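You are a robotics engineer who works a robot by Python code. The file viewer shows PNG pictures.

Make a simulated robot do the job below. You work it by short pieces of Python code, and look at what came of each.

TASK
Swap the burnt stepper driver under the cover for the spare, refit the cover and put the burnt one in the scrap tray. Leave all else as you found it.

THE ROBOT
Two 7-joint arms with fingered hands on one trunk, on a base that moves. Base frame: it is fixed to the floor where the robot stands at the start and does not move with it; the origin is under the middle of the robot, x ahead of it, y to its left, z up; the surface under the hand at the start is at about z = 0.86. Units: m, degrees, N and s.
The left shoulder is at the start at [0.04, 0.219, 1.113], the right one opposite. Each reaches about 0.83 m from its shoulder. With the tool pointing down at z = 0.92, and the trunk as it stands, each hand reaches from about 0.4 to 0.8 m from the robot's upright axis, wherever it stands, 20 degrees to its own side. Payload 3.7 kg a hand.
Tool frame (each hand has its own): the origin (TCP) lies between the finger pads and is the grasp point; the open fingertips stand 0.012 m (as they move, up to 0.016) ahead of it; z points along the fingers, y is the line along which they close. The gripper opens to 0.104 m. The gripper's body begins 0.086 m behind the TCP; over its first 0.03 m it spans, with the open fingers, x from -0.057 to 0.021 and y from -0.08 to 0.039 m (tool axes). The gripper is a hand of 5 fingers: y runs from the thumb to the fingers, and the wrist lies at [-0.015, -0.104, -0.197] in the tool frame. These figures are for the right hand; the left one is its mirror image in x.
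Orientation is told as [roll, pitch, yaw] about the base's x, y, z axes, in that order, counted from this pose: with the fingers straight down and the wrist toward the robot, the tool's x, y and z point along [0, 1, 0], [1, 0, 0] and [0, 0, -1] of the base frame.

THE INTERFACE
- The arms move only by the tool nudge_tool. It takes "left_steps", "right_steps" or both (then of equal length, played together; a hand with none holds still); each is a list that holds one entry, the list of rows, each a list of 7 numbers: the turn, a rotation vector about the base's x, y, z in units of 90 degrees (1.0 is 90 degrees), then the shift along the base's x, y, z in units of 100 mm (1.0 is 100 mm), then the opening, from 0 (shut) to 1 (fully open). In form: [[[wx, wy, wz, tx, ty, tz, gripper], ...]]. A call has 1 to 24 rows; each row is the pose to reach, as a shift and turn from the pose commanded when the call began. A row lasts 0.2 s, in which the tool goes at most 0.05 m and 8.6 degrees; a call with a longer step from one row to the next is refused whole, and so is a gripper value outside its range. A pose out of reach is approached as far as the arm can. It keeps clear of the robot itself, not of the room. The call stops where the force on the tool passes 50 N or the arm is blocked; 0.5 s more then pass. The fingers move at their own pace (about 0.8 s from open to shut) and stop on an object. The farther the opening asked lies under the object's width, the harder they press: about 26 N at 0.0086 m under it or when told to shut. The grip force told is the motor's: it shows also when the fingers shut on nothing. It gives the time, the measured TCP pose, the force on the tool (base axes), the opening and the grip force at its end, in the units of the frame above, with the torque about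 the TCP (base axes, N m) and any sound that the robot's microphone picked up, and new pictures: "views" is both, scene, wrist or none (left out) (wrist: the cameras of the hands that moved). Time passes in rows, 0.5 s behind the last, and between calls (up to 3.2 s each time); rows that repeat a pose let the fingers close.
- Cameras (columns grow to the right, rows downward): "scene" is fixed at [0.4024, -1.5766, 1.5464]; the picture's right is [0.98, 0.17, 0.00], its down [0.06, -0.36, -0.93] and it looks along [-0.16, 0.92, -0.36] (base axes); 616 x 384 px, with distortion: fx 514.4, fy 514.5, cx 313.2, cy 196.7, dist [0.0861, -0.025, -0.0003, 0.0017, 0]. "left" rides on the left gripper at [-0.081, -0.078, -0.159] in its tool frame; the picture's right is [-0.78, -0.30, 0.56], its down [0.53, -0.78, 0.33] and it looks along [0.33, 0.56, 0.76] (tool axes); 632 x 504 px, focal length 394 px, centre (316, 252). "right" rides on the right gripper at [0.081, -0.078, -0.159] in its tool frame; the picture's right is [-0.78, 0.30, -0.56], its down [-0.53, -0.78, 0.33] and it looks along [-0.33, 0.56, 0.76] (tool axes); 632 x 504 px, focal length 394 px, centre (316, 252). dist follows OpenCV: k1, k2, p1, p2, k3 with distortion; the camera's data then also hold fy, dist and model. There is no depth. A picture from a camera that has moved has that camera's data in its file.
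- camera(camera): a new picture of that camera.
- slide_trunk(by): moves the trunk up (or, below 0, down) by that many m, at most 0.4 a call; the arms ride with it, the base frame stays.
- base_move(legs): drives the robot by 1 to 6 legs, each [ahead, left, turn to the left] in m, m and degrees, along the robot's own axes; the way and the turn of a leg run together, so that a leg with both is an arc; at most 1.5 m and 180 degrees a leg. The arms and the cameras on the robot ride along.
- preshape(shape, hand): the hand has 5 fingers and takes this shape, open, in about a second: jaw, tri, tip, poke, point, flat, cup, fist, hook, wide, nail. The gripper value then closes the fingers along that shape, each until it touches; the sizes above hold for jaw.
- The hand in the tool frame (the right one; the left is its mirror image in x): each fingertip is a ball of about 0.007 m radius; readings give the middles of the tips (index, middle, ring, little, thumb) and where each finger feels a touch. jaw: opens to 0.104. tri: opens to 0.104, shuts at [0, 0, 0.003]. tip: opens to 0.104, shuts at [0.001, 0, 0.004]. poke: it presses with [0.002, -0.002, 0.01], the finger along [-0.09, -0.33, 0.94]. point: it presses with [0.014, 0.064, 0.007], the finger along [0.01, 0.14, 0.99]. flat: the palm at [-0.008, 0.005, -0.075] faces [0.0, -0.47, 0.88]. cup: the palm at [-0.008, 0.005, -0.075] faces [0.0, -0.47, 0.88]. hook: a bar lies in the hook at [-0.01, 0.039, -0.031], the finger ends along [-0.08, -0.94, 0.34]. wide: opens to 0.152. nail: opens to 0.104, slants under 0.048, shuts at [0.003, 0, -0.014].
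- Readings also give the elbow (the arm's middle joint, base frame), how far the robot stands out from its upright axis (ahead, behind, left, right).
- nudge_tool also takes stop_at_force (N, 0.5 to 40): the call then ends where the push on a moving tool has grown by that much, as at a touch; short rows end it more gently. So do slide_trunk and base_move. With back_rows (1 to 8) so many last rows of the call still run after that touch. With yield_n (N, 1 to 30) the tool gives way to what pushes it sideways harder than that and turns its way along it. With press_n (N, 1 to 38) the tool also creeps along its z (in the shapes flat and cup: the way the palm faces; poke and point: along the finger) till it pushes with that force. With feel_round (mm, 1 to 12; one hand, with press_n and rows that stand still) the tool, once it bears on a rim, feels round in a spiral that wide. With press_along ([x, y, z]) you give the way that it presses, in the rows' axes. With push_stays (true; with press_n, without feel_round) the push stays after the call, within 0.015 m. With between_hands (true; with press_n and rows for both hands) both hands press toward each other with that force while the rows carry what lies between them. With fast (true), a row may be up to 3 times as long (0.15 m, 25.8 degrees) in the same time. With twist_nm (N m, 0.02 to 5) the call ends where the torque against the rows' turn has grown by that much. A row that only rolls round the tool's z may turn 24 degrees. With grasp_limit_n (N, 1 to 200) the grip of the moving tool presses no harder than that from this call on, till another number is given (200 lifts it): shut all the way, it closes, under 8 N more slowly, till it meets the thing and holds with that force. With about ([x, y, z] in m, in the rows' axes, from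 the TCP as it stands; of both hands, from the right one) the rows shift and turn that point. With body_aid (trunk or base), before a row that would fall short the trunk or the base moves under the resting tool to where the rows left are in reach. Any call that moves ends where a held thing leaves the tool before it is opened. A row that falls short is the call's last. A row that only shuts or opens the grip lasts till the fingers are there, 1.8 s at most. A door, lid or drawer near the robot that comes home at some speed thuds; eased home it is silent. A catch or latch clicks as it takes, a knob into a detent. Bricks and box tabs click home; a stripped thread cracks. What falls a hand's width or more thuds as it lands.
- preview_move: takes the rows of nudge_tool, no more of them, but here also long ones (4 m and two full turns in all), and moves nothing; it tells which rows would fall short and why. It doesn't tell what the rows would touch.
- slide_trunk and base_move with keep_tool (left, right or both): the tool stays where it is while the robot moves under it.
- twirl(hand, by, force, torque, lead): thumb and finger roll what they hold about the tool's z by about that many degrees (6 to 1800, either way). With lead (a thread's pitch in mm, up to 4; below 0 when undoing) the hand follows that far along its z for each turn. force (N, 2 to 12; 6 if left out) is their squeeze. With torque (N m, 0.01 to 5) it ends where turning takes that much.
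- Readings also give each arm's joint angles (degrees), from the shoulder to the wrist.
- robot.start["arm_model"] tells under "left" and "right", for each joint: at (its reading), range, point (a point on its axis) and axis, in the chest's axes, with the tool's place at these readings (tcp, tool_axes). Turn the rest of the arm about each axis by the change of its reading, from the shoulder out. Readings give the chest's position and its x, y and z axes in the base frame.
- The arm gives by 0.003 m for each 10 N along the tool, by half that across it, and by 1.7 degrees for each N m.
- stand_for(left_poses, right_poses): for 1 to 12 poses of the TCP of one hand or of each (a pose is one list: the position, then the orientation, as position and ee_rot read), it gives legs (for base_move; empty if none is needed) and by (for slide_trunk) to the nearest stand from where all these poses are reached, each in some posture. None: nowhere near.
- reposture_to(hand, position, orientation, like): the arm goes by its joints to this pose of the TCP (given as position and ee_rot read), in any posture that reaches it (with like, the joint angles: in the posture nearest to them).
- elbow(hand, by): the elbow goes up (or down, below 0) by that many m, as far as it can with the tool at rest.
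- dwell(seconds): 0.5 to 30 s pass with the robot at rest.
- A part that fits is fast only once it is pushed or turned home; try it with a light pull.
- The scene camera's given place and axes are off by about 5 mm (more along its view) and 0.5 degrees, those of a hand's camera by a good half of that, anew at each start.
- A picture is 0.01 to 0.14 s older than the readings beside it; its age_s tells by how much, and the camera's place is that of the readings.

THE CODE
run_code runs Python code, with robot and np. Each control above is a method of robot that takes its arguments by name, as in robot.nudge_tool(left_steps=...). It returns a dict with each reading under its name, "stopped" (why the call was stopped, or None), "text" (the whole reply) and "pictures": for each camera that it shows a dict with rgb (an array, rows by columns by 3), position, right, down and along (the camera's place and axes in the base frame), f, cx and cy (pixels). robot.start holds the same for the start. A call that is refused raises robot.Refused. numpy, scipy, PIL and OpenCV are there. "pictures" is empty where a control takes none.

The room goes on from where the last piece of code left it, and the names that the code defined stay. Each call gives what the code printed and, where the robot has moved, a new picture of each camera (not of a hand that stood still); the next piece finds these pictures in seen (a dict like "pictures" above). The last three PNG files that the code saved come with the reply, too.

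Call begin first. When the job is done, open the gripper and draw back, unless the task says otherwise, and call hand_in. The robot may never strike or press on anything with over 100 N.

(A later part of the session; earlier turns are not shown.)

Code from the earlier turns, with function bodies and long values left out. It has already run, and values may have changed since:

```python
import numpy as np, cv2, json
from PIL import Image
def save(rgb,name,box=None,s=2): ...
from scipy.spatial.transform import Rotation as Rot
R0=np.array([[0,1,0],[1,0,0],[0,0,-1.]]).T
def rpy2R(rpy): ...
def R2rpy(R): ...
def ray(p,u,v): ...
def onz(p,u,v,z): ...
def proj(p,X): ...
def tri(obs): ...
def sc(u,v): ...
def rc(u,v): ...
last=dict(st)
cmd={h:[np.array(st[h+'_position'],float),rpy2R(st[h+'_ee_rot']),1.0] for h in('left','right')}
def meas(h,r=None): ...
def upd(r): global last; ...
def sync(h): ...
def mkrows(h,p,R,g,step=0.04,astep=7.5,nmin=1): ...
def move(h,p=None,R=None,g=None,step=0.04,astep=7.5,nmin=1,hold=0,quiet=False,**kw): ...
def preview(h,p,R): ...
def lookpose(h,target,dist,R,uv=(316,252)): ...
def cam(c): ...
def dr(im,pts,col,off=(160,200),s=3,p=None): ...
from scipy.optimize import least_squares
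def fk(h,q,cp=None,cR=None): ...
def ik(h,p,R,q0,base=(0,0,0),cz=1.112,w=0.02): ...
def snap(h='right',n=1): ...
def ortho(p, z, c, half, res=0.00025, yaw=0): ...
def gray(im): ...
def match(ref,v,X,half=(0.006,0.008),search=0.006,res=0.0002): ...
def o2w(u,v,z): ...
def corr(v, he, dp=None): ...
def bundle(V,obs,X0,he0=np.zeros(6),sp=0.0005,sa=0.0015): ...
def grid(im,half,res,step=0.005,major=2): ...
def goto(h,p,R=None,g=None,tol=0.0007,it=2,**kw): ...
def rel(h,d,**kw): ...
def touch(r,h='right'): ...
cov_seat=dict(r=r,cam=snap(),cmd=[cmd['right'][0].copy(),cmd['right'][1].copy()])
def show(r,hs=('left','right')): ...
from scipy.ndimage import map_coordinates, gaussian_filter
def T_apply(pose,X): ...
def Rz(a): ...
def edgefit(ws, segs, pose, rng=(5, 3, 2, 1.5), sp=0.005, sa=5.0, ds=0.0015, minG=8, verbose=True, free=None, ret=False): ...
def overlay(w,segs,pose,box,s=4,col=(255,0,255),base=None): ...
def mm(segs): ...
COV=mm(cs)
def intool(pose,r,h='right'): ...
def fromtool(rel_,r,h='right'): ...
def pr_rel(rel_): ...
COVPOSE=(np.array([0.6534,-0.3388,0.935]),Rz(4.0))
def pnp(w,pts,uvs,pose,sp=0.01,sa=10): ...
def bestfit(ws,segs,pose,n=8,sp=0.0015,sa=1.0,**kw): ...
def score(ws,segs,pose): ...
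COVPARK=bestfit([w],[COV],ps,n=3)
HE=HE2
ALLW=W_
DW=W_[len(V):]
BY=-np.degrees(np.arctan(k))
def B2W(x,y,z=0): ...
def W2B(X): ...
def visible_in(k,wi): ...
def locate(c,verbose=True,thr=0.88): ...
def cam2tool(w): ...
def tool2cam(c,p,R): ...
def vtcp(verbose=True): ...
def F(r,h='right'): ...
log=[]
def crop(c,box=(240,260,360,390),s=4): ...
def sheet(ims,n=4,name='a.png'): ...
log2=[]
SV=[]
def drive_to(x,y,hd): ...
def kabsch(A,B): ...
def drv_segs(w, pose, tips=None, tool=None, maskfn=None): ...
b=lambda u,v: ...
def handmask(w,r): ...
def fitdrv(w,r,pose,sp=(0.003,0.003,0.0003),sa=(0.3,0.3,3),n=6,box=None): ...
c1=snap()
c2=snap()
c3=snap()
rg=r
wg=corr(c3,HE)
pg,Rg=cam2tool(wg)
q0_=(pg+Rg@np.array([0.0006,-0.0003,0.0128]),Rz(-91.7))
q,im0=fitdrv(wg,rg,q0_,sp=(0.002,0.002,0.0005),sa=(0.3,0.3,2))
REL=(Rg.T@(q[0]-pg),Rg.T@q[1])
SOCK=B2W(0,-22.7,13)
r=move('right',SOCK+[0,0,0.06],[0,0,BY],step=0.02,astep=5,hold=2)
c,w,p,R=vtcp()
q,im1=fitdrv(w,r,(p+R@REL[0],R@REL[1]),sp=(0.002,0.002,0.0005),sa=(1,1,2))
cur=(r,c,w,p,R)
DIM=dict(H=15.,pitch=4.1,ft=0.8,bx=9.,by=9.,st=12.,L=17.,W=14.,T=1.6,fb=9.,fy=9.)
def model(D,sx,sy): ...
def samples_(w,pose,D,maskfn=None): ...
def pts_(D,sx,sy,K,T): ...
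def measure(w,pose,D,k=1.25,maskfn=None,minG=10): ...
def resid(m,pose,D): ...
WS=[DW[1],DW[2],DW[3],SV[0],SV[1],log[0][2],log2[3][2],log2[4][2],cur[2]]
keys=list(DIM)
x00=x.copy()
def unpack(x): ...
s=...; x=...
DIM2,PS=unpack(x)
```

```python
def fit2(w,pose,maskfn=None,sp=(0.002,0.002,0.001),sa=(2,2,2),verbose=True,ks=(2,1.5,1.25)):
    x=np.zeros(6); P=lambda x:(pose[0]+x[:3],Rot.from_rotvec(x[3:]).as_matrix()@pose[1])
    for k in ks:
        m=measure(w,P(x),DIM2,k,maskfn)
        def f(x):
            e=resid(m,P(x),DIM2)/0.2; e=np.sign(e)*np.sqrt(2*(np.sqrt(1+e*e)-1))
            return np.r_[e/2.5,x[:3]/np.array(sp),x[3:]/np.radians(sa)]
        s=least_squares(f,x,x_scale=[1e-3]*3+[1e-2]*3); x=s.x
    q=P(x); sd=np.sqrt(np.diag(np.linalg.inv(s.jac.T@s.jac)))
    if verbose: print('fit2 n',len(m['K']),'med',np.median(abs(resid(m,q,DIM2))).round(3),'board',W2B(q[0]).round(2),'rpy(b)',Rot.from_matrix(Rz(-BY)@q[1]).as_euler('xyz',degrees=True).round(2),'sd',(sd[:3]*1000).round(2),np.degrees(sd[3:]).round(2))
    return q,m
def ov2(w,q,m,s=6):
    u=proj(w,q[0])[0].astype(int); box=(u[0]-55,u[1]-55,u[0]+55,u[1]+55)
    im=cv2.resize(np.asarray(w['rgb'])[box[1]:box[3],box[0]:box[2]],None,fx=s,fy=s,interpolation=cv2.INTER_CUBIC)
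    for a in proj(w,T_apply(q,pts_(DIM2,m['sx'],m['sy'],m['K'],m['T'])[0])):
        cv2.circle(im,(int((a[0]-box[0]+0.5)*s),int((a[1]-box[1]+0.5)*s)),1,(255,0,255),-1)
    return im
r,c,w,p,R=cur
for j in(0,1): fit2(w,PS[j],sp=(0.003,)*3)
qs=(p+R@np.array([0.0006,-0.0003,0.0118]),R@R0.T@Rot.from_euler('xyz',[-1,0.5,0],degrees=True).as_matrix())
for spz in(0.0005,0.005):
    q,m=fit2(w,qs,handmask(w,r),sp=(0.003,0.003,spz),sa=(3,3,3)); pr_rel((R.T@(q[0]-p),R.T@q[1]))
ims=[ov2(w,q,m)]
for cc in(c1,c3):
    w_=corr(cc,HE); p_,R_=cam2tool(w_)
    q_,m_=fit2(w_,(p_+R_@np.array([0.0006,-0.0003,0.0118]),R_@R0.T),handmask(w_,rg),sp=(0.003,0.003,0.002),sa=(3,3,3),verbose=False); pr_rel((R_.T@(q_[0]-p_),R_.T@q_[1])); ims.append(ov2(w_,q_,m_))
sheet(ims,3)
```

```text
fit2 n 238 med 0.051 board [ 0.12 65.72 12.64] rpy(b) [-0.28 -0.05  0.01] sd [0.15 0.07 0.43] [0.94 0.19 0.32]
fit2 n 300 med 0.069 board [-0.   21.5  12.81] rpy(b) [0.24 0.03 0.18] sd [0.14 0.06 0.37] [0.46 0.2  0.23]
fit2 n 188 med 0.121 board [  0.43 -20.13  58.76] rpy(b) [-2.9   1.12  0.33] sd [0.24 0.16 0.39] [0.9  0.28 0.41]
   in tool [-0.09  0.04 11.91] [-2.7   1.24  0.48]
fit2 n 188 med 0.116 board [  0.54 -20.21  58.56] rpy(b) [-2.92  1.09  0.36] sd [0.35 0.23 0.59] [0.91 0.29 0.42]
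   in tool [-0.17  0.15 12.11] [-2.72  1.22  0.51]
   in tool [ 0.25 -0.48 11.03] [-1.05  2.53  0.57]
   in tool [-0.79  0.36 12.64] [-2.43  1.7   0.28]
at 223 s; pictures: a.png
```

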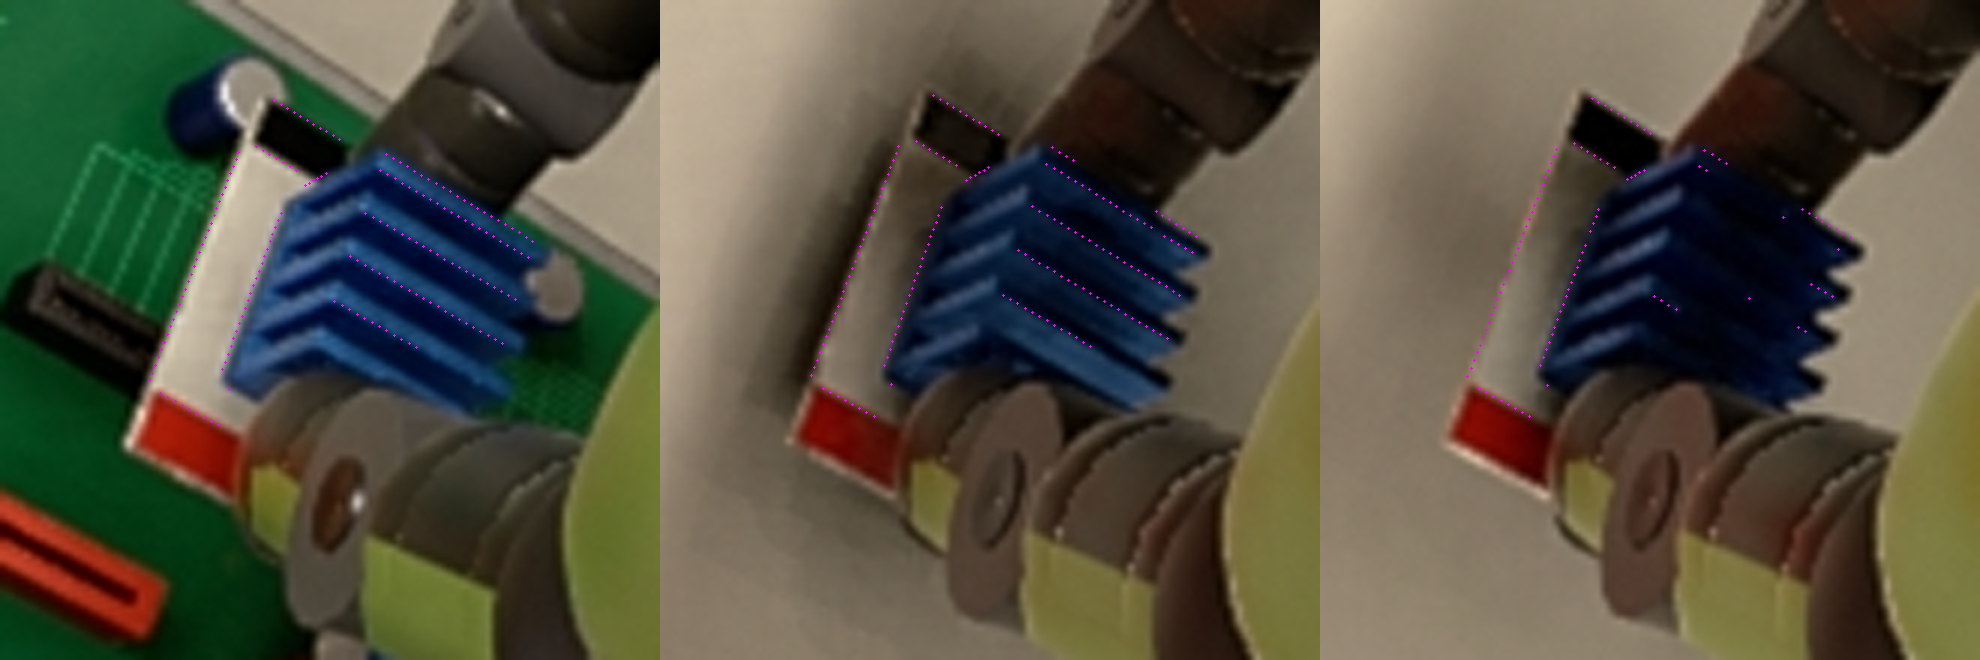

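```python
REL=(R.T@(q[0]-p),R.T@q[1])
PIN=np.array([0,0,-0.0098])
def look():
    global REL
    c,w,p,R=vtcp(False)
    q,m=fit2(w,(p+R@REL[0],R@REL[1]),handmask(w,last),sp=(0.002,0.002,0.001),sa=(1.5,1.5,1.5))
    REL=(R.T@(q[0]-p),R.T@q[1]); pin=q[0]+q[1]@PIN
    print('   pins',W2B(pin).round(2),'tcp',W2B(p).round(2),end=''); pr_rel(REL)
    return dict(c=c,w=w,p=p,R=R,q=q,m=m,pin=pin)
def servo(s,z,rot=True,gain=1.0,**kw):
    # bring the pin tips to the socket centre at height z (mm over the board)
    dR=Rot.from_matrix(Rz(BY)@s['q'][1].T).as_rotvec()*(0.8 if rot else 0); dR=Rot.from_rotvec(dR).as_matrix()
    tgt=B2W(0,-22.75,z); d=tgt-(s['p']+dR@(s['pin']-s['p'])); d[:2]*=gain
    return move('right',cmd['right'][0]+d,dR@cmd['right'][1],hold=2,**kw)
s=look(); r=servo(s,22,step=0.006,stop_at_force=2)
s=look(); r=servo(s,14,step=0.003,stop_at_force=2)
s=look(); r=servo(s,10.5,rot=False,step=0.002,stop_at_force=2)
s=look(); sheet([ov2(s['w'],s['q'],s['m'],8)],1)
```

```text
fit2 n 188 med 0.12 board [  0.56 -20.23  58.52] rpy(b) [-3.03  1.09  0.3 ] sd [0.3  0.2  0.51] [0.8  0.28 0.38]
   pins [  0.38 -20.75  48.73] tcp [  0.36 -19.99  70.67]   in tool [-0.2   0.17 12.16] [-2.83  1.22  0.46]
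t 224.9 stopped None {}
  right [0.6555, -0.3631, 0.9413] [2.6, -0.4, 4.0] F [-0.17, -0.18, -0.32] T [0.03, 0.01, -0.02] open 0.014 gf 20.2
fit2 n 189 med 0.132 board [ -0.52 -23.38  32.68] rpy(b) [-0.37  1.    0.28] sd [0.31 0.18 0.53] [0.79 0.31 0.37]
   pins [ -0.7  -23.44  22.88] tcp [ -0.78 -23.73  44.62]   in tool [-0.17  0.16 11.95] [-2.89  1.46  0.4 ]
t 226.1 stopped None {}
  right [0.6556, -0.363, 0.9331] [2.5, -1.3, 3.5] F [0.13, 0.05, 0.01] T [0.01, 0.0, 0.01] open 0.0139 gf 20.4
fit2 n 189 med 0.105 board [  0.05 -23.08  23.79] rpy(b) [-0.04  0.53 -0.05] sd [0.32 0.19 0.53] [0.77 0.29 0.37]
   pins [ -0.04 -23.08  13.99] tcp [ -0.48 -23.37  35.65]   in tool [-0.23  0.27 11.87] [-2.59  1.83  0.57]
t 227.1 stopped None {}
  right [0.6562, -0.3625, 0.9282] [2.5, -1.3, 3.5] F [0.04, -0.26, 0.02] T [0.04, -0.01, -0.01] open 0.0139 gf 19.5
fit2 n 189 med 0.099 board [  0.13 -22.42  19.57] rpy(b) [-0.01  0.61 -0.01] sd [0.32 0.19 0.53] [0.76 0.28 0.37]
   pins [  0.02 -22.42   9.77] tcp [ -0.4  -22.7   31.43]   in tool [-0.24  0.25 11.87] [-2.54  1.92  0.58]
at 227 s; pictures: scene, right, a.png
```

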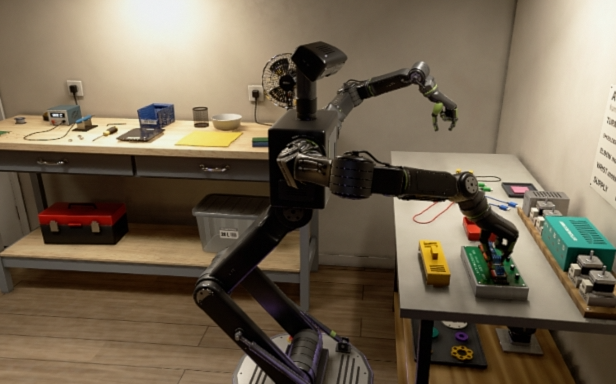

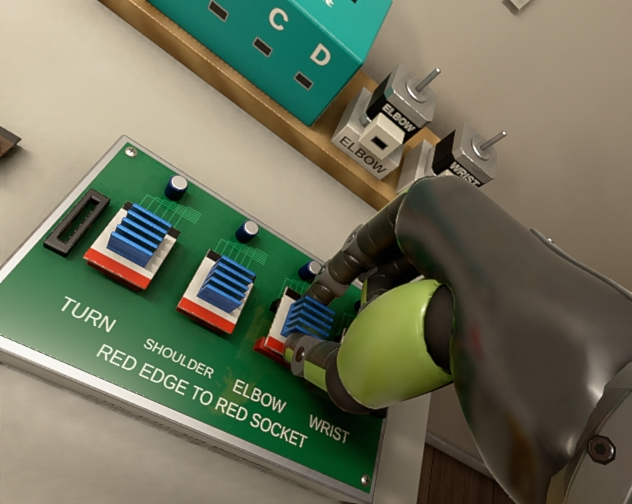

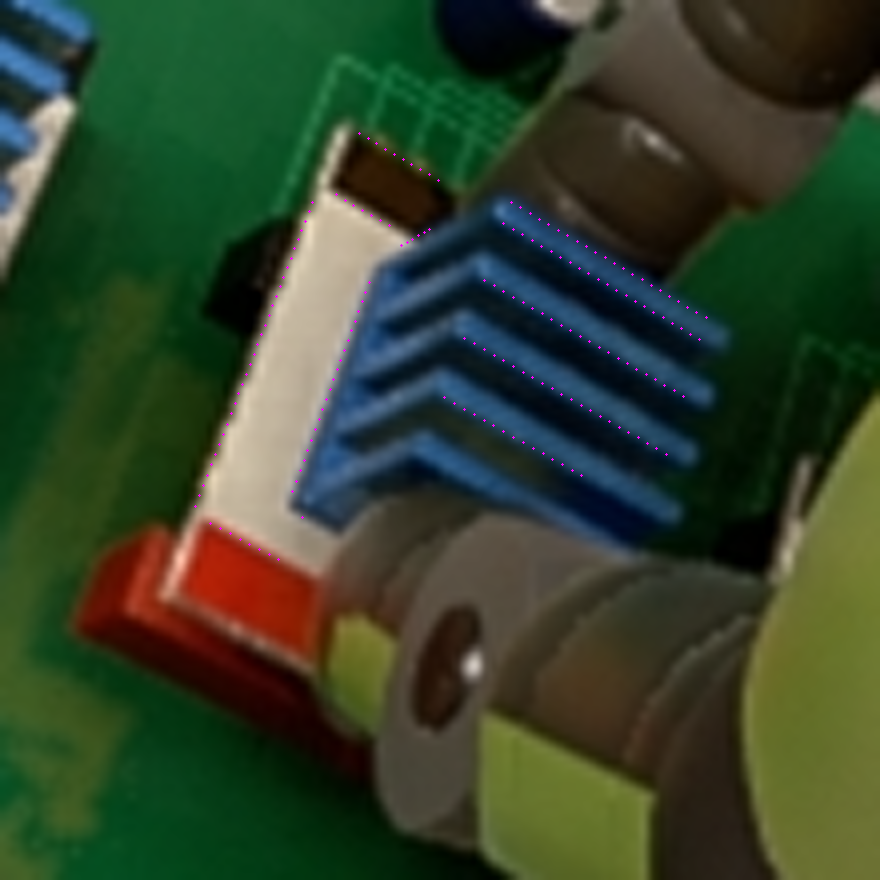

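```python
for i in range(10):
    z=W2B(s['pin'])[2]
    e=B2W(0,-22.75,z)-s['pin']; e[2]=0
    r=rel('right',np.clip(e*0.5,-0.0003,0.0003)+[0,0,-0.0007],hold=2)
    s=look()
    if F(r)[2]>1.5 or r['stopped'] or 'heard' in r: break
sheet([ov2(s['w'],s['q'],s['m'],8)],1)
```

```text
t 227.8 stopped None {}
  right [0.6556, -0.3632, 0.9271] [2.5, -1.3, 3.5] F [-0.47, -0.01, -0.1] T [0.0, 0.0, 0.03] open 0.014 gf 20.0
fit2 n 188 med 0.094 board [  0.07 -23.05  18.54] rpy(b) [-0.03  0.68  0.07] sd [0.33 0.19 0.54] [0.76 0.29 0.37]
   pins [ -0.04 -23.06   8.74] tcp [ -0.39 -23.35  30.35]   in tool [-0.22  0.2  11.83] [-2.58  1.95  0.65]
t 228.5 stopped None {}
  right [0.6556, -0.3633, 0.9271] [2.5, -1.3, 3.5] F [0.28, 0.35, -0.38] T [-0.02, 0.05, -0.03] open 0.014 gf 20.7
fit2 n 188 med 0.092 board [  0.06 -23.12  18.54] rpy(b) [0.09 0.68 0.06] sd [0.33 0.19 0.54] [0.77 0.3  0.37]
   pins [ -0.06 -23.11   8.74] tcp [ -0.39 -23.44  30.33]   in tool [-0.2   0.18 11.8 ] [-2.45  1.97  0.66]
t 229.2 stopped None {}
  right [0.6551, -0.363, 0.9268] [2.5, -1.3, 3.5] F [0.2, 0.02, -0.18] T [0.01, 0.01, 0.01] open 0.014 gf 20.0
fit2 n 189 med 0.099 board [  0.02 -22.96  17.48] rpy(b) [0.1  0.69 0.06] sd [0.33 0.19 0.54] [0.76 0.29 0.37]
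   pins [ -0.1  -22.94   7.68] tcp [ -0.42 -23.28  29.26]   in tool [-0.21  0.18 11.79] [-2.47  1.98  0.66]
t 229.9 stopped None {}
  right [0.6551, -0.3629, 0.9268] [2.5, -1.3, 3.5] F [-0.91, -0.24, 0.16] T [-0.03, 0.0, -0.01] open 0.014 gf 20.0
fit2 n 188 med 0.085 board [  0.02 -22.93  17.47] rpy(b) [-0.03  0.71  0.04] sd [0.33 0.19 0.54] [0.76 0.29 0.37]
   pins [ -0.1  -22.93   7.67] tcp [ -0.43 -23.22  29.27]   in tool [-0.23  0.19 11.81] [-2.59  2.01  0.63]
t 230.6 stopped None {}
  right [0.6553, -0.3633, 0.9244] [2.5, -1.3, 3.5] F [-0.69, -0.08, 0.1] T [0.04, 0.02, -0.01] open 0.014 gf 20.4
fit2 n 188 med 0.077 board [  0.04 -22.71  16.37] rpy(b) [-0.13  0.7   0.02] sd [0.33 0.19 0.54] [0.75 0.29 0.36]
   pins [ -0.08 -22.73   6.57] tcp [ -0.42 -22.99  28.16]   in tool [-0.24  0.19 11.8 ] [-2.67  1.98  0.62]
t 231.3 stopped None {}
  right [0.6553, -0.3633, 0.9243] [2.5, -1.3, 3.5] F [0.33, 0.14, -0.19] T [-0.01, 0.01, 0.01] open 0.014 gf 20.2
fit2 n 188 med 0.093 board [  0.03 -22.67  16.35] rpy(b) [-0.2   0.73 -0.05] sd [0.33 0.19 0.54] [0.76 0.29 0.37]
   pins [ -0.09 -22.71   6.55] tcp [ -0.42 -22.95  28.15]   in tool [-0.24  0.19 11.81] [-2.74  1.99  0.55]
t 232.1 stopped None {}
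  right [0.6557, -0.3626, 0.924] [2.5, -1.3, 3.5] F [-0.13, -0.01, 0.01] T [-0.02, 0.01, 0.03] open 0.014 gf 20.3
fit2 n 188 med 0.083 board [  0.02 -23.01  15.31] rpy(b) [ 0.05  0.71 -0.02] sd [0.32 0.19 0.53] [0.75 0.29 0.36]
   pins [ -0.1  -23.     5.51] tcp [ -0.4  -23.35  27.08]   in tool [-0.19  0.17 11.78] [-2.53  1.97  0.54]
t 232.8 stopped None {}
  right [0.655, -0.3633, 0.9218] [2.5, -1.3, 3.5] F [-0.36, 0.36, -0.69] T [-0.01, 0.05, 0.0] open 0.014 gf 20.0
fit2 n 188 med 0.088 board [ -0.02 -22.92  14.24] rpy(b) [0.01 0.7  0.08] sd [0.33 0.19 0.54] [0.75 0.3  0.36]
   pins [ -0.14 -22.92   4.45] tcp [ -0.46 -23.21  26.01]   in tool [-0.24  0.18 11.77] [-2.56  1.98  0.69]
t 233.6 stopped None {}
  right [0.6553, -0.3623, 0.9224] [2.5, -1.3, 3.5] F [-0.24, -0.11, 0.06] T [-0.02, 0.01, 0.0] open 0.014 gf 19.8
fit2 n 188 med 0.079 board [  0.02 -22.56  13.36] rpy(b) [-0.47  0.61  0.09] sd [0.32 0.19 0.54] [0.74 0.29 0.35]
   pins [ -0.09 -22.64   3.56] tcp [ -0.5  -22.75  25.21]   in tool [-0.34  0.26 11.85] [-3.03  1.88  0.69]
t 234.3 stopped None {}
  right [0.6553, -0.3621, 0.9224] [2.5, -1.3, 3.5] F [0.01, -0.79, 0.0] T [-0.02, -0.02, -0.01] open 0.014 gf 20.5
fit2 n 189 med 0.082 board [  0.09 -22.53  13.31] rpy(b) [-0.75  0.6   0.08] sd [0.32 0.19 0.53] [0.74 0.29 0.35]
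   pins [ -0.02 -22.65   3.51] tcp [ -0.48 -22.6   25.23]   in tool [-0.45  0.31 11.93] [-3.3   1.88  0.68]
at 234 s; pictures: scene, right, a.png
```

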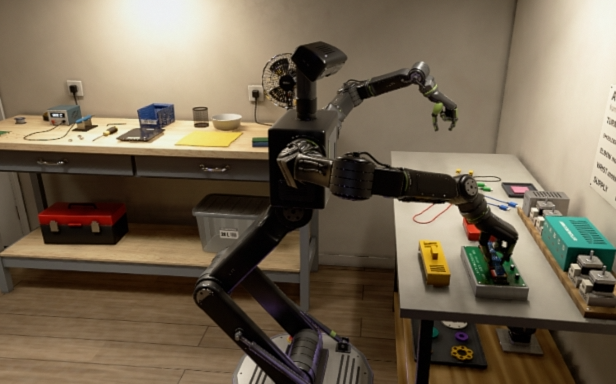

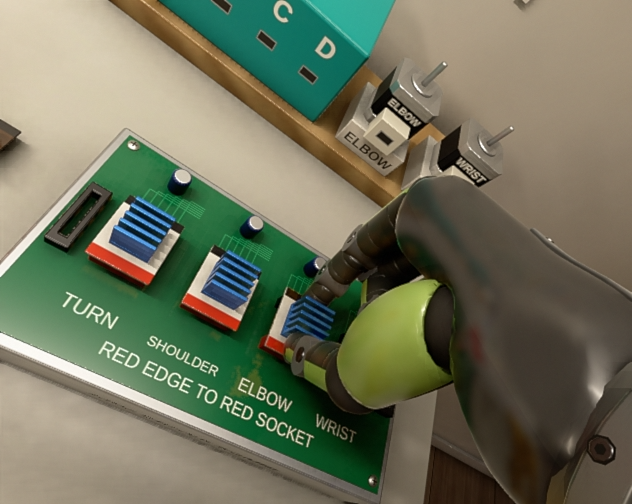

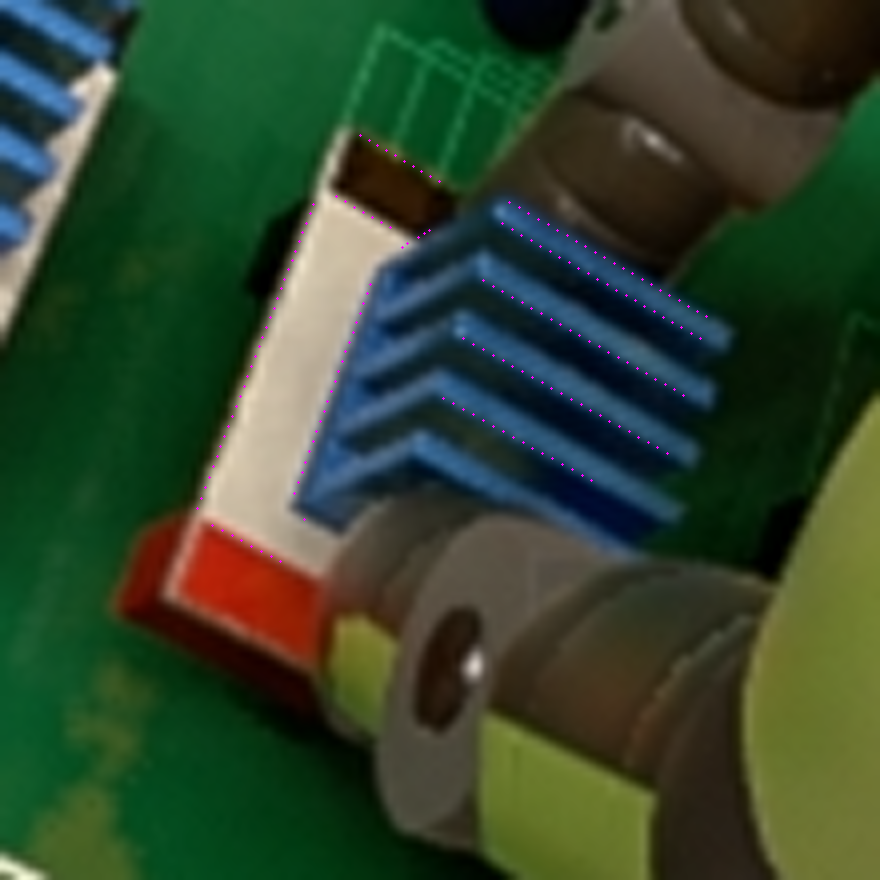

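```python
for i in range(10):
    r=rel('right',[0,0,-0.0007],hold=2)
    s=look(); print('   ',touch(r))
    if F(r)[2]>11 or r['stopped'] or 'heard' in r: break
sheet([ov2(s['w'],s['q'],s['m'],8)],1)
```

```text
t 235.0 stopped None {}
  right [0.6553, -0.3619, 0.922] [2.5, -1.3, 3.5] F [-0.02, -0.37, 1.44] T [-0.02, -0.02, -0.03] open 0.014 gf 20.1
fit2 n 190 med 0.081 board [  0.1  -22.42  13.06] rpy(b) [-1.15  0.21  0.24] sd [0.31 0.18 0.52] [0.75 0.28 0.35]
   pins [  0.07 -22.62   3.26] tcp [ -0.52 -22.41  24.92]   in tool [-0.54  0.35 11.85] [-3.71  1.57  0.86]
    {'right_touch': [[0.0019, 0.0086, 0.0043], None, None, None, [-0.0009, -0.0094, 0.0019]]}
t 235.7 stopped None {}
  right [0.6554, -0.3621, 0.922] [2.5, -1.3, 3.5] F [-0.92, 0.17, 2.64] T [0.02, 0.0, -0.04] open 0.014 gf 19.8
fit2 n 189 med 0.071 board [  0.07 -22.5   13.11] rpy(b) [-1.15  0.14  0.23] sd [0.31 0.18 0.51] [0.75 0.28 0.36]
   pins [  0.05 -22.7    3.31] tcp [ -0.44 -22.56  24.88]   in tool [-0.46  0.25 11.77] [-3.71  1.5   0.81]
    {'right_touch': [[0.0007, 0.0086, 0.0039], None, None, None, [0.0004, -0.0095, 0.0029]]}
t 236.4 stopped None {'heard': 'snap'}
  right [0.6552, -0.3623, 0.922] [2.7, -1.5, 3.5] F [-1.1, 0.38, 4.66] T [-0.01, 0.03, 0.02] open 0.014 gf 20.0
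fit2 n 191 med 0.088 board [ -0.17 -22.67  13.13] rpy(b) [-1.27  0.03  0.22] sd [0.32 0.18 0.52] [0.74 0.28 0.36]
   pins [ -0.18 -22.88   3.34] tcp [ -0.63 -22.72  24.93]   in tool [-0.47  0.15 11.79] [-3.82  1.54  0.82]
    {'right_touch': [[0.0016, 0.0091, 0.0037], None, None, None, [-0.0004, -0.0096, 0.0038]]}
at 236 s; pictures: scene, a.png
```

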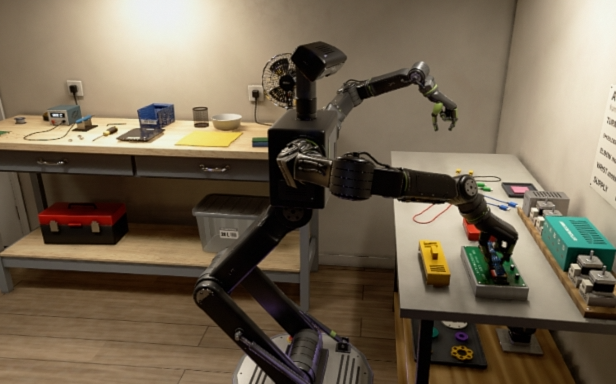

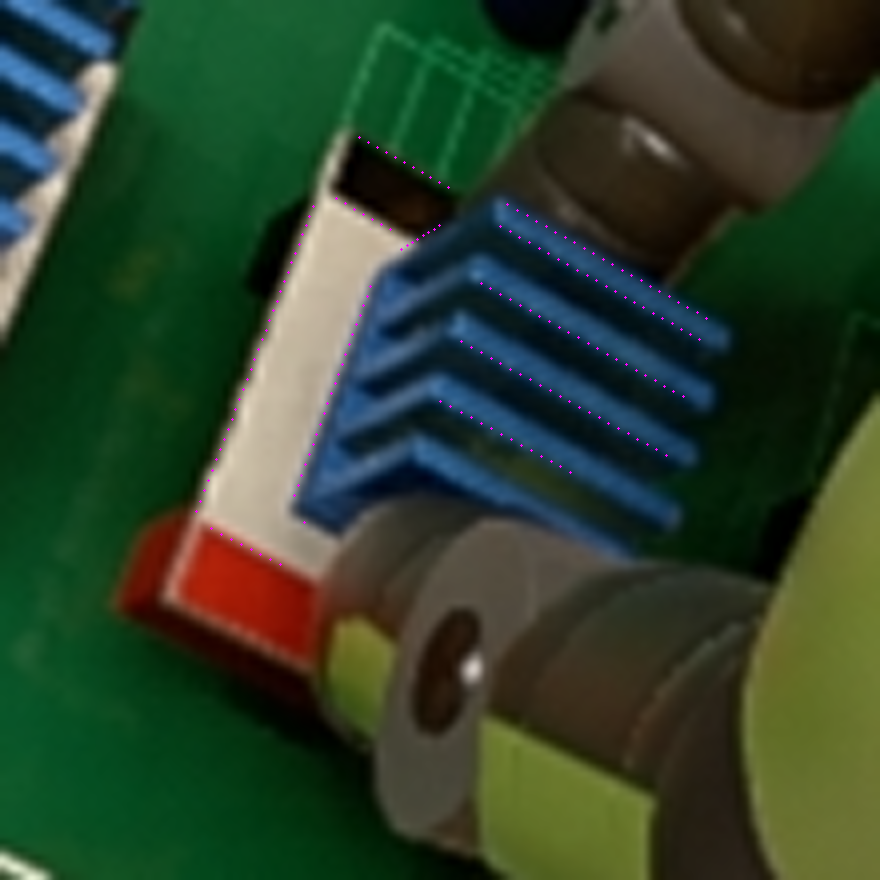

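```python
for i in range(8):
    r=rel('right',[0,0,0.0007],hold=2)
    if F(r)[2]<-1.8 or r['stopped'] or 'heard' in r: break
s=look()
for i in range(5):
    r=rel('right',[0,0,-0.0006],hold=2)
    if F(r)[2]>-0.2: break
r=move('right',g=0.30,hold=3)
r=rel('right',[0,0,0.03],step=0.006,hold=1)
r=move('right',[0.62,-0.40,0.97],[0,0,4],g=0.6,step=0.02,hold=2)
c,w,p,R=vtcp(); ims=[]
for y in(65.67,21.45,-22.75,-67):
    q,m=fit2(w,(B2W(0,y,12.67),Rz(BY)),sp=(0.003,)*3)
save(c['rgb'],'a.png',(60,100,380,340),4)
```

```text
t 237.1 stopped None {}
  right [0.6552, -0.3623, 0.922] [2.7, -1.5, 3.5] F [-0.93, 0.71, 4.24] T [0.02, -0.05, 0.01] open 0.014 gf 19.9
t 237.8 stopped None {}
  right [0.6551, -0.3622, 0.9221] [2.5, -1.4, 3.5] F [-0.26, -0.45, 2.48] T [0.01, -0.02, -0.02] open 0.014 gf 19.9
t 238.5 stopped None {}
  right [0.6552, -0.3623, 0.9221] [2.5, -1.4, 3.4] F [-0.47, 1.25, 1.28] T [-0.02, -0.03, -0.02] open 0.014 gf 19.5
t 239.2 stopped None {}
  right [0.6552, -0.3623, 0.9222] [2.5, -1.4, 3.4] F [-1.06, 1.35, 0.35] T [0.0, -0.03, -0.01] open 0.014 gf 20.0
t 240.0 stopped None {}
  right [0.6551, -0.3623, 0.9223] [2.5, -1.4, 3.4] F [-0.79, 0.62, -1.93] T [0.0, -0.04, -0.02] open 0.0136 gf 20.2
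fit2 n 189 med 0.086 board [ -0.22 -22.65  13.19] rpy(b) [-1.2   0.19  0.18] sd [0.32 0.19 0.54] [0.75 0.29 0.35]
   pins [ -0.25 -22.85   3.39] tcp [ -0.71 -22.73  25.19]   in tool [-0.45  0.22 12.  ] [-3.74  1.48  0.82]
t 240.7 stopped None {}
  right [0.6552, -0.3623, 0.9224] [2.5, -1.4, 3.4] F [-0.04, 0.42, -1.8] T [-0.01, -0.01, 0.0] open 0.0135 gf 19.8
t 241.4 stopped None {}
  right [0.6552, -0.3623, 0.9223] [2.5, -1.4, 3.4] F [-0.28, -0.37, -0.39] T [0.0, 0.0, 0.04] open 0.0135 gf 20.2
t 242.1 stopped None {}
  right [0.6552, -0.3622, 0.9222] [2.5, -1.4, 3.4] F [-0.14, -0.75, 1.35] T [0.0, 0.04, 0.01] open 0.0135 gf 20.3
t 243.8 stopped None {}
  right [0.6557, -0.3626, 0.9214] [2.5, -1.4, 3.4] F [-0.17, -0.27, 1.04] T [-0.05, -0.01, -0.01] open 0.0337 gf 0.0
t 245.6 stopped None {}
  right [0.655, -0.3616, 0.9504] [2.5, -1.4, 3.4] F [-1.1, 0.3, 0.1] T [0.01, -0.02, -0.04] open 0.0337 gf 0.1
t 246.7 stopped None {}
  right [0.6188, -0.3989, 0.9682] [0.0, 0.2, 4.0] F [-0.27, 0.09, -0.37] T [0.04, -0.01, -0.01] open 0.0596 gf 0.1
locate n 19 res px 0.022 dp mm [ 0.5  -0.54 -1.46] deg [-0.03 -0.03 -0.03]
  vision TCP [ 0.6187 -0.3979  0.9678] [0.07 0.12 3.99] board [-39.53 -56.12  72.3 ]
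fit2 n 317 med 0.079 board [ 0.12 65.67 12.49] rpy(b) [ 0.33 -0.02  0.19] sd [0.17 0.08 0.32] [0.28 0.2  0.19]
fit2 n 238 med 0.067 board [ 0.01 21.43 12.69] rpy(b) [-0.14 -0.03  0.16] sd [0.27 0.06 0.49] [0.82 0.22 0.41]
fit2 n 305 med 0.073 board [ -0.1  -22.71  12.92] rpy(b) [-0.71 -0.12  0.27] sd [0.24 0.07 0.42] [0.43 0.25 0.28]
fit2 n 288 med 0.096 board [ -0.2  -66.85  13.07] rpy(b) [0.03 0.16 0.24] sd [0.28 0.18 0.49] [0.65 0.25 0.4 ]
at 247 s; pictures: scene, right, a.png
```

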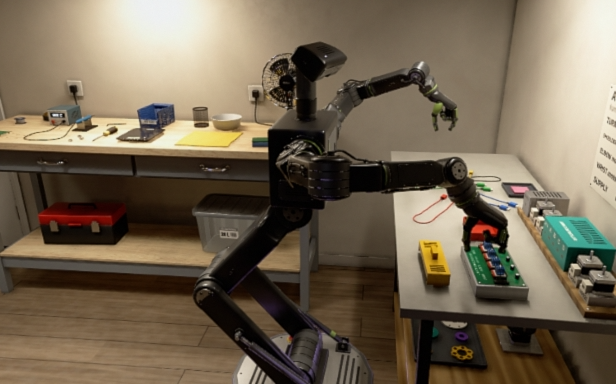

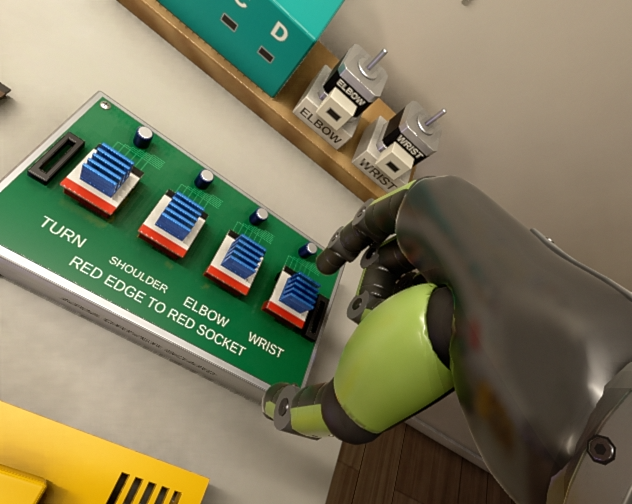

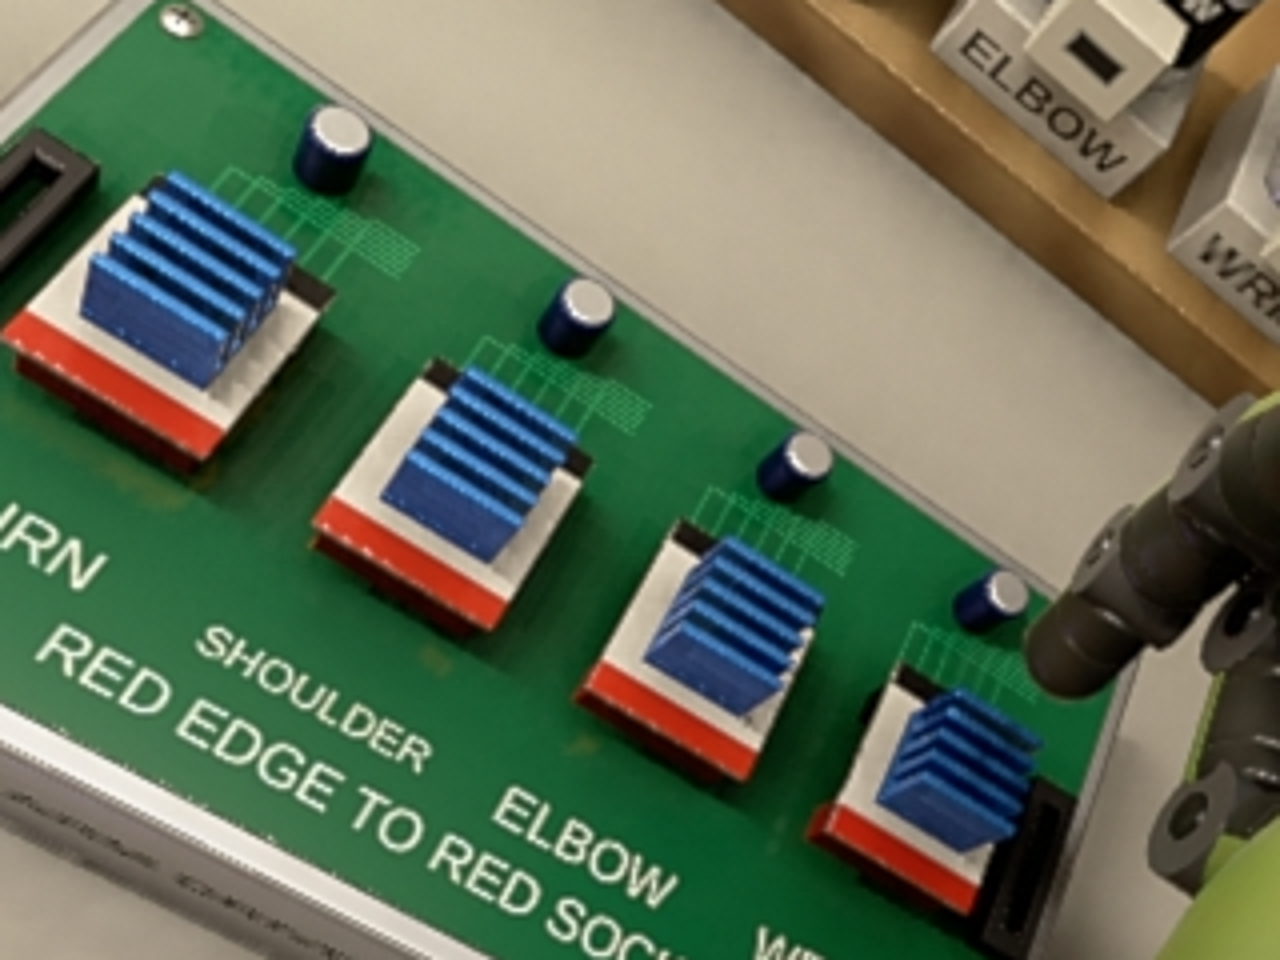

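```python
wv=[ALLW[i] for i in(1,2,3,4)]
cs2=[((-28,93.5,0),(28,93.5,0)),((28,90,0),(28,40,0)),((-28,93,0),(-28,-60,0))]
for y in(52,59,66,73,80,-52,-59):
    cs2+=[((-17,y+2,0),(17,y+2,0)),((-17,y-2,0),(17,y-2,0)),((-18,y-1.5,0),(-18,y+1.5,0)),((18,y-1.5,0),(18,y+1.5,0))]
CSEAT=edgefit(wv,[mm(cs2)]*4,COVPOSE,rng=(2,1.5,1.5)); print(W2B(CSEAT[0]))
w_,d_=locate(cov_seat['cam']); CS1=edgefit([w_],[COV],CSEAT,rng=(2,1.5,1.5)); print(W2B(CS1[0]),Rot.from_matrix(Rz(-BY)@CS1[1]).as_euler('xyz',degrees=True))
r=move('right',[0.56,-0.34,0.99],[0,0,4.9],quiet=True)
r=upd(robot.preshape(shape='tri',hand='right')); cmd['right'][2]=1
print(preview('right',[0.51,-0.3217,0.91],[0,0,4.9]))
r=goto('right',[0.5103,-0.3217,0.945],[0,0,4.9],g=0.30,step=0.02,hold=2); print(r['right_joint angles'])
c=snap(); w=corr(c,HE); ps=bestfit([w],[COV],COVPARK,n=4); p,R=cam2tool(w); pr_rel((R.T@(ps[0]-p),R.T@ps[1]))
Image.fromarray(overlay(w,COV,ps,(40,160,440,470),3)).save('a.png')
```

```text
fit n 2008 med|r| 0.15 pos [ 0.6538 -0.3393  0.9349] rpy [-0.42 -0.1   3.96] sd [0.02 0.01 0.02] [0.02 0.04 0.02]
[-0.1854 -0.2694 39.4029]
locate n 14 res px 0.009 dp mm [-0.86  0.74 -0.41] deg [ 0.03  0.   -0.01]
fit n 402 med|r| 0.1 pos [ 0.6538 -0.3392  0.9354] rpy [-0.13 -0.04  4.16] sd [0.04 0.01 0.07] [0.05 0.11 0.03]
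[-0.2265 -0.1934 39.8927] [-0.1259 -0.0398 -0.0332]
every row is in reach
right fingertips at the last pose, as now bent (base frame): [[0.564, -0.308, 0.905], [0.566, -0.325, 0.905], [0.505, -0.346, 0.964], [0.505, -0.357, 0.971], [0.451, -0.326, 0.907]]
t 252.6 stopped None {}
  right [0.5088, -0.3221, 0.9445] [0.0, -0.3, 5.3] F [-0.08, 0.14, -0.26] T [0.02, 0.01, -0.02] open 0.0302 gf 0.0
[123.8, 72.7, -122.8, 134.8, -116.5, 63.0, -116.4]
score 83.8
fit n 405 med|r| 0.09 pos [ 0.5092 -0.3207  0.8981] rpy [-0.26  0.21  5.08] sd [0.04 0.01 0.09] [0.06 0.13 0.02]
   in tool [ 0.45  0.05 45.67] [-0.3   0.43 -0.32]
at 253 s; pictures: scene, right, a.png
```

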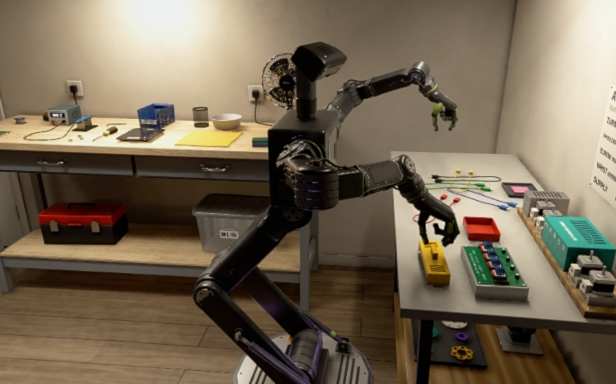

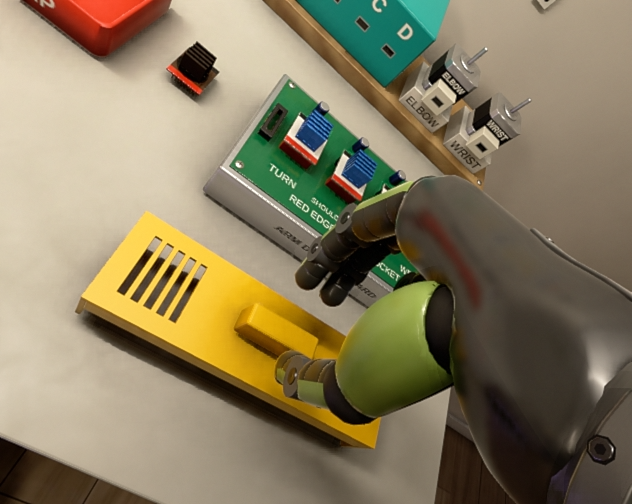

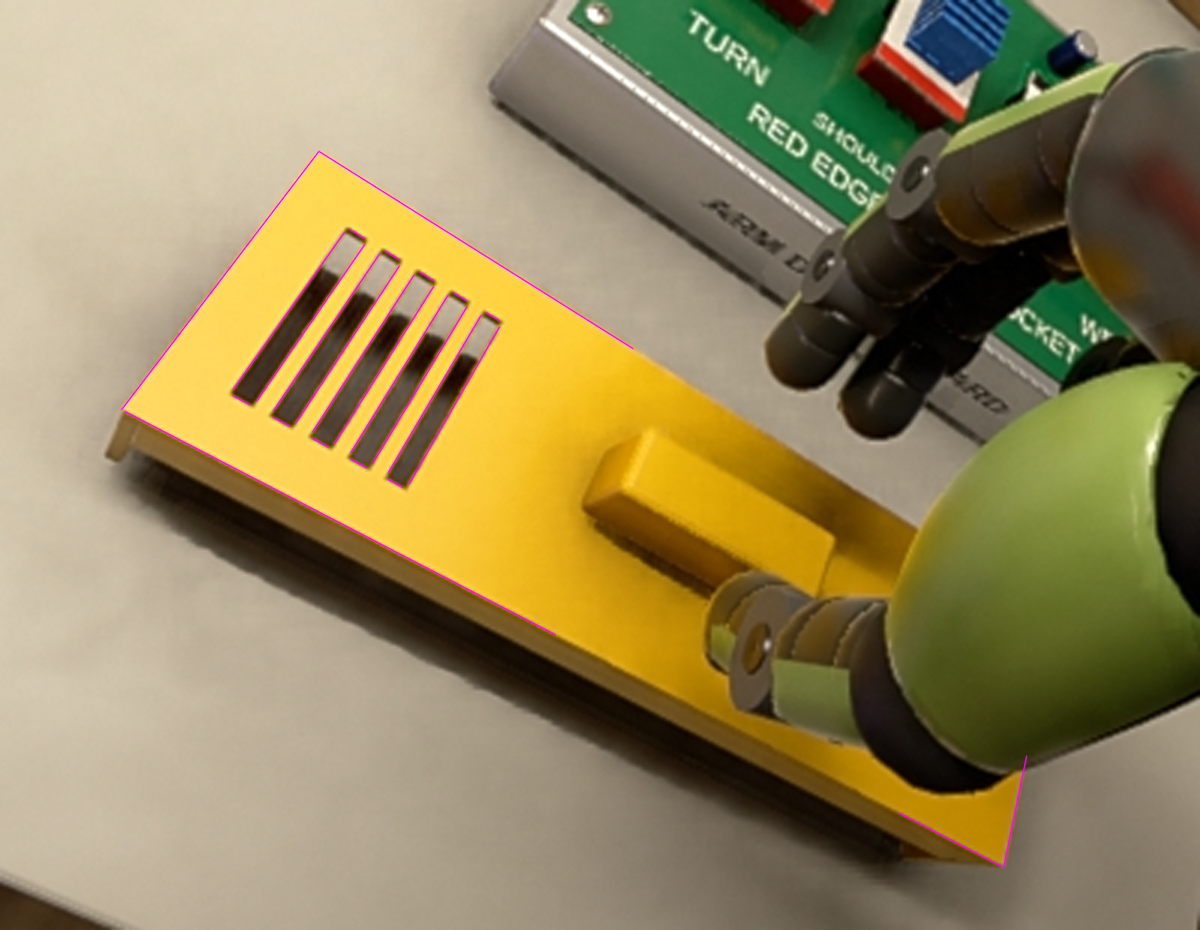

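```python
r=move('right',g=0.22,hold=2)
r=move('right',cmd['right'][0]+R@np.array([0.0004,0,0])+[0,0,-0.033],Rz(-0.3)@cmd['right'][1],step=0.005,hold=2,stop_at_force=2); print(touch(r))
def lookc(loc=False,pose=None):
    global CREL
    c=snap(); w=locate(c,False)[0] if loc else corr(c,HE); p,R=cam2tool(w)
    p0=pose or (p+R@CREL[0],R@CREL[1])
    q=edgefit([w],[COV],p0,rng=(2.5,2,1.5),verbose=False); sc_=score([w],[COV],q)
    if sc_<72: q=bestfit([w],[COV],p0,n=8,verbose=False) if False else bestfit([w],[COV],p0,n=8); sc_=score([w],[COV],q)
    CREL=(R.T@(q[0]-p),R.T@q[1])
    print('   score',round(sc_,1),'cover(b)',W2B(q[0]).round(2),Rot.from_matrix(Rz(-BY)@q[1]).as_euler('xyz',degrees=True).round(2),end=''); pr_rel(CREL)
    return dict(c=c,w=w,p=p,R=R,q=q)
s=lookc(pose=ps)
r=move('right',g=0.0,hold=3,grasp_limit_n=16); print(r['right_fingertips'],touch(r))
s=lookc()
r=rel('right',[0,0,0.006],hold=2); s=lookc()
for i in range(3):
    r=upd(robot.dwell(seconds=1.5)); print(r['right_fingertips'][:2],r['right_fingertips'][4],touch(r)); s=lookc()
```

```text
t 254.0 stopped None {}
  right [0.5089, -0.3222, 0.9447] [0.0, -0.3, 5.3] F [0.07, 0.22, -0.06] T [-0.02, -0.01, -0.03] open 0.0236 gf 0.1
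t 256.1 stopped None {}
  right [0.5075, -0.3221, 0.9116] [-0.1, -0.3, 4.8] F [-0.32, -0.35, -0.09] T [0.02, -0.01, 0.02] open 0.0238 gf 0.1
{}
   score 80.2 cover(b) [-143.04   28.06    2.5 ] [-0.08  0.18  0.89]   in tool [ 0.67  0.85 13.6 ] [-0.09  0.32  0.2 ]
t 257.7 stopped None {}
  right [0.5073, -0.322, 0.9115] [-0.1, -0.3, 4.8] F [-0.07, -0.11, 0.28] T [0.01, 0.01, -0.01] open 0.0092 gf 16.0
[[0.0091, 0.01, 0.0045], [-0.0075, 0.0099, 0.0038], [-0.0256, -0.0071, -0.062], [-0.0355, -0.008, -0.0685], [0.001, -0.0131, 0.0019]] {'right_touch': [[0.0089, 0.0059, 0.0043], [-0.0078, 0.0062, 0.0051], None, None, [-0.0001, -0.0078, 0.003]]}
   score 78.8 cover(b) [-144.7    28.18    2.53] [-0.06  0.85  0.47]   in tool [ 0.65 -0.61 13.48] [-0.09  1.03 -0.22]
t 258.4 stopped None {}
  right [0.5086, -0.3235, 0.9167] [-0.1, -0.3, 4.8] F [-0.6, -0.08, -1.02] T [-0.03, -0.01, 0.01] open 0.0093 gf 15.9
   score 79.8 cover(b) [-144.14   27.87    9.05] [-0.49  0.83  0.9 ]   in tool [ 0.71 -0.63 13.55] [-0.43  1.05  0.34]
[[0.0091, 0.01, 0.0045], [-0.0075, 0.0099, 0.0038]] [0.001, -0.0131, 0.0019] {'right_touch': [[0.0092, 0.0058, 0.004], [-0.0077, 0.0058, 0.0044], None, None, [-0.0005, -0.0079, 0.0028]]}
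   score 78.3 cover(b) [-144.08   27.89    8.81] [-0.49  0.85  0.92]   in tool [ 0.7  -0.63 13.56] [-0.43  1.05  0.33]
[[0.0091, 0.01, 0.0045], [-0.0075, 0.0099, 0.0038]] [0.001, -0.0131, 0.0019] {'right_touch': [[0.0088, 0.0058, 0.0048], [-0.0083, 0.0057, 0.0037], None, None, [0.0005, -0.0078, 0.003]]}
   score 78.9 cover(b) [-144.1    27.89    8.82] [-0.48  0.86  0.92]   in tool [ 0.71 -0.64 13.54] [-0.42  1.06  0.33]
[[0.0091, 0.01, 0.0045], [-0.0075, 0.0099, 0.0038]] [0.001, -0.0131, 0.0019] {'right_touch': [[0.0081, 0.0065, 0.0048], [-0.0088, 0.0055, 0.0031], None, None, [-0.001, -0.0076, 0.0032]]}
   score 78.5 cover(b) [-144.09   27.89    8.81] [-0.48  0.86  0.92]   in tool [ 0.71 -0.63 13.56] [-0.42  1.06  0.34]
at 263 s; pictures: scene, right
```

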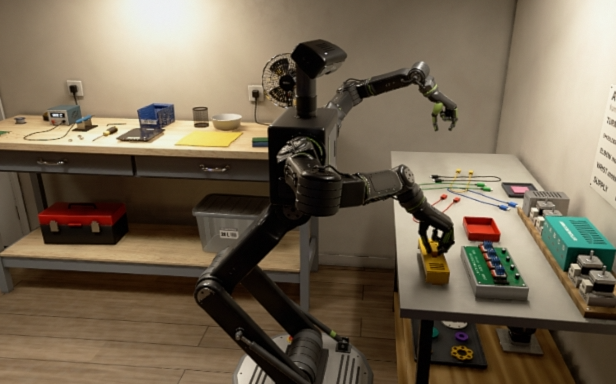

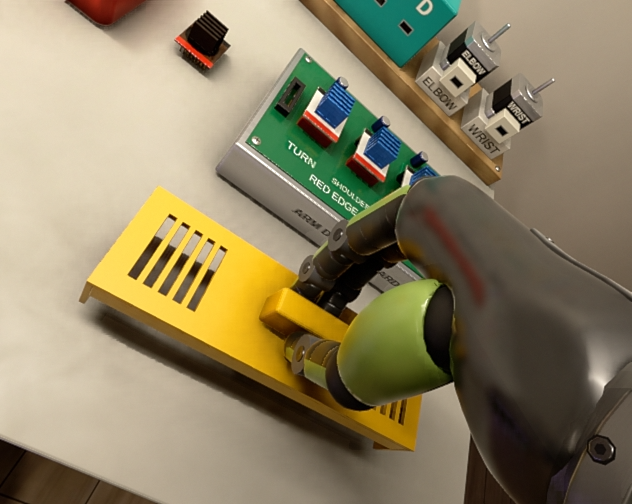

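```python
r=move('right',[0.515,-0.323,0.995],step=0.012,quiet=True); s=lookc()
r=move('right',[0.6538,-0.339,0.995],[0,0,BY],step=0.012,hold=2); s=lookc(True)
TAB=np.array([0,0,-0.0375])
def servoc(s,z,rot=True,**kw):
    # z: height of the cover's top over the board, mm
    dR=Rot.from_rotvec(Rot.from_matrix(Rz(BY)@s['q'][1].T).as_rotvec()*(0.9 if rot else 0)).as_matrix()
    tab=s['q'][0]+s['q'][1]@TAB; d=B2W(-0.22,-0.22,z-37.5)-(s['p']+dR@(tab-s['p']))
    return move('right',cmd['right'][0]+d,dR@cmd['right'][1],hold=2,**kw)
for z in(74,60,51):
    r=servoc(s,z,step=0.004,stop_at_force=2); s=lookc(True); print('   tabs',W2B(s['q'][0]+s['q'][1]@TAB).round(2))
    if r['stopped']: break
Image.fromarray(overlay(s['w'],COV,s['q'],(20,140,440,490),3)).save('a.png')
S=cam('scene'); save(S['rgb'],'b.png',(450,220,540,310),10)
```

```text
score 67.3
fit n 407 med|r| 0.21 pos [ 0.5131 -0.3226  0.9803] rpy [-0.17  1.44  5.3 ] sd [0.04 0.01 0.07] [0.05 0.12 0.02]
   score 67.4 cover(b) [-139.36   26.67   84.84] [-0.17  1.44  1.1 ]   in tool [ 0.58 -0.91 13.  ] [-0.22  1.66  0.42]
t 267.5 stopped None {}
  right [0.6519, -0.3383, 0.995] [-0.1, -0.3, 4.4] F [0.03, 0.05, -0.29] T [-0.01, -0.01, -0.02] open 0.0092 gf 16.0
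   score 80.0 cover(b) [-1.62  2.26 85.32] [-0.69  1.33 -0.89]   in tool [ 1.06 -1.   13.05] [-0.71  1.56 -1.06]
t 268.7 stopped None {}
  right [0.6543, -0.3403, 0.983] [0.5, -1.1, 5.0] F [0.18, 0.43, -0.37] T [0.0, -0.02, -0.01] open 0.0083 gf 15.6
   score 83.5 cover(b) [-0.56 -0.9  73.54] [1.38 1.68 1.81]   in tool [ 0.9  -1.2  13.09] [0.8  2.81 1.06]
   tabs [-1.69 -0.03 36.07]
t 270.1 stopped None {}
  right [0.6551, -0.3408, 0.9694] [-0.6, -2.6, 3.7] F [0.5, 0.1, -0.97] T [0.01, 0.02, 0.01] open 0.0083 gf 16.2
   score 90.3 cover(b) [ 0.29 -0.09 59.73] [ 0.07 -0.03  0.71]   in tool [ 0.83 -0.97 13.38] [0.68 2.59 1.17]
   tabs [ 0.31 -0.04 22.23]
t 271.3 stopped None {}
  right [0.6548, -0.341, 0.9602] [-0.7, -3.1, 3.2] F [-0.76, 0.01, -0.43] T [-0.03, -0.03, 0.01] open 0.0092 gf 16.2
   score 90.5 cover(b) [-0.16 -0.54 50.61] [-1.01 -1.19 -0.87]   in tool [ 0.87 -0.99 13.17] [-0.45  1.87  0.1 ]
   tabs [ 0.61 -1.21 13.13]
at 271 s; pictures: scene, right, a.png, b.png
```

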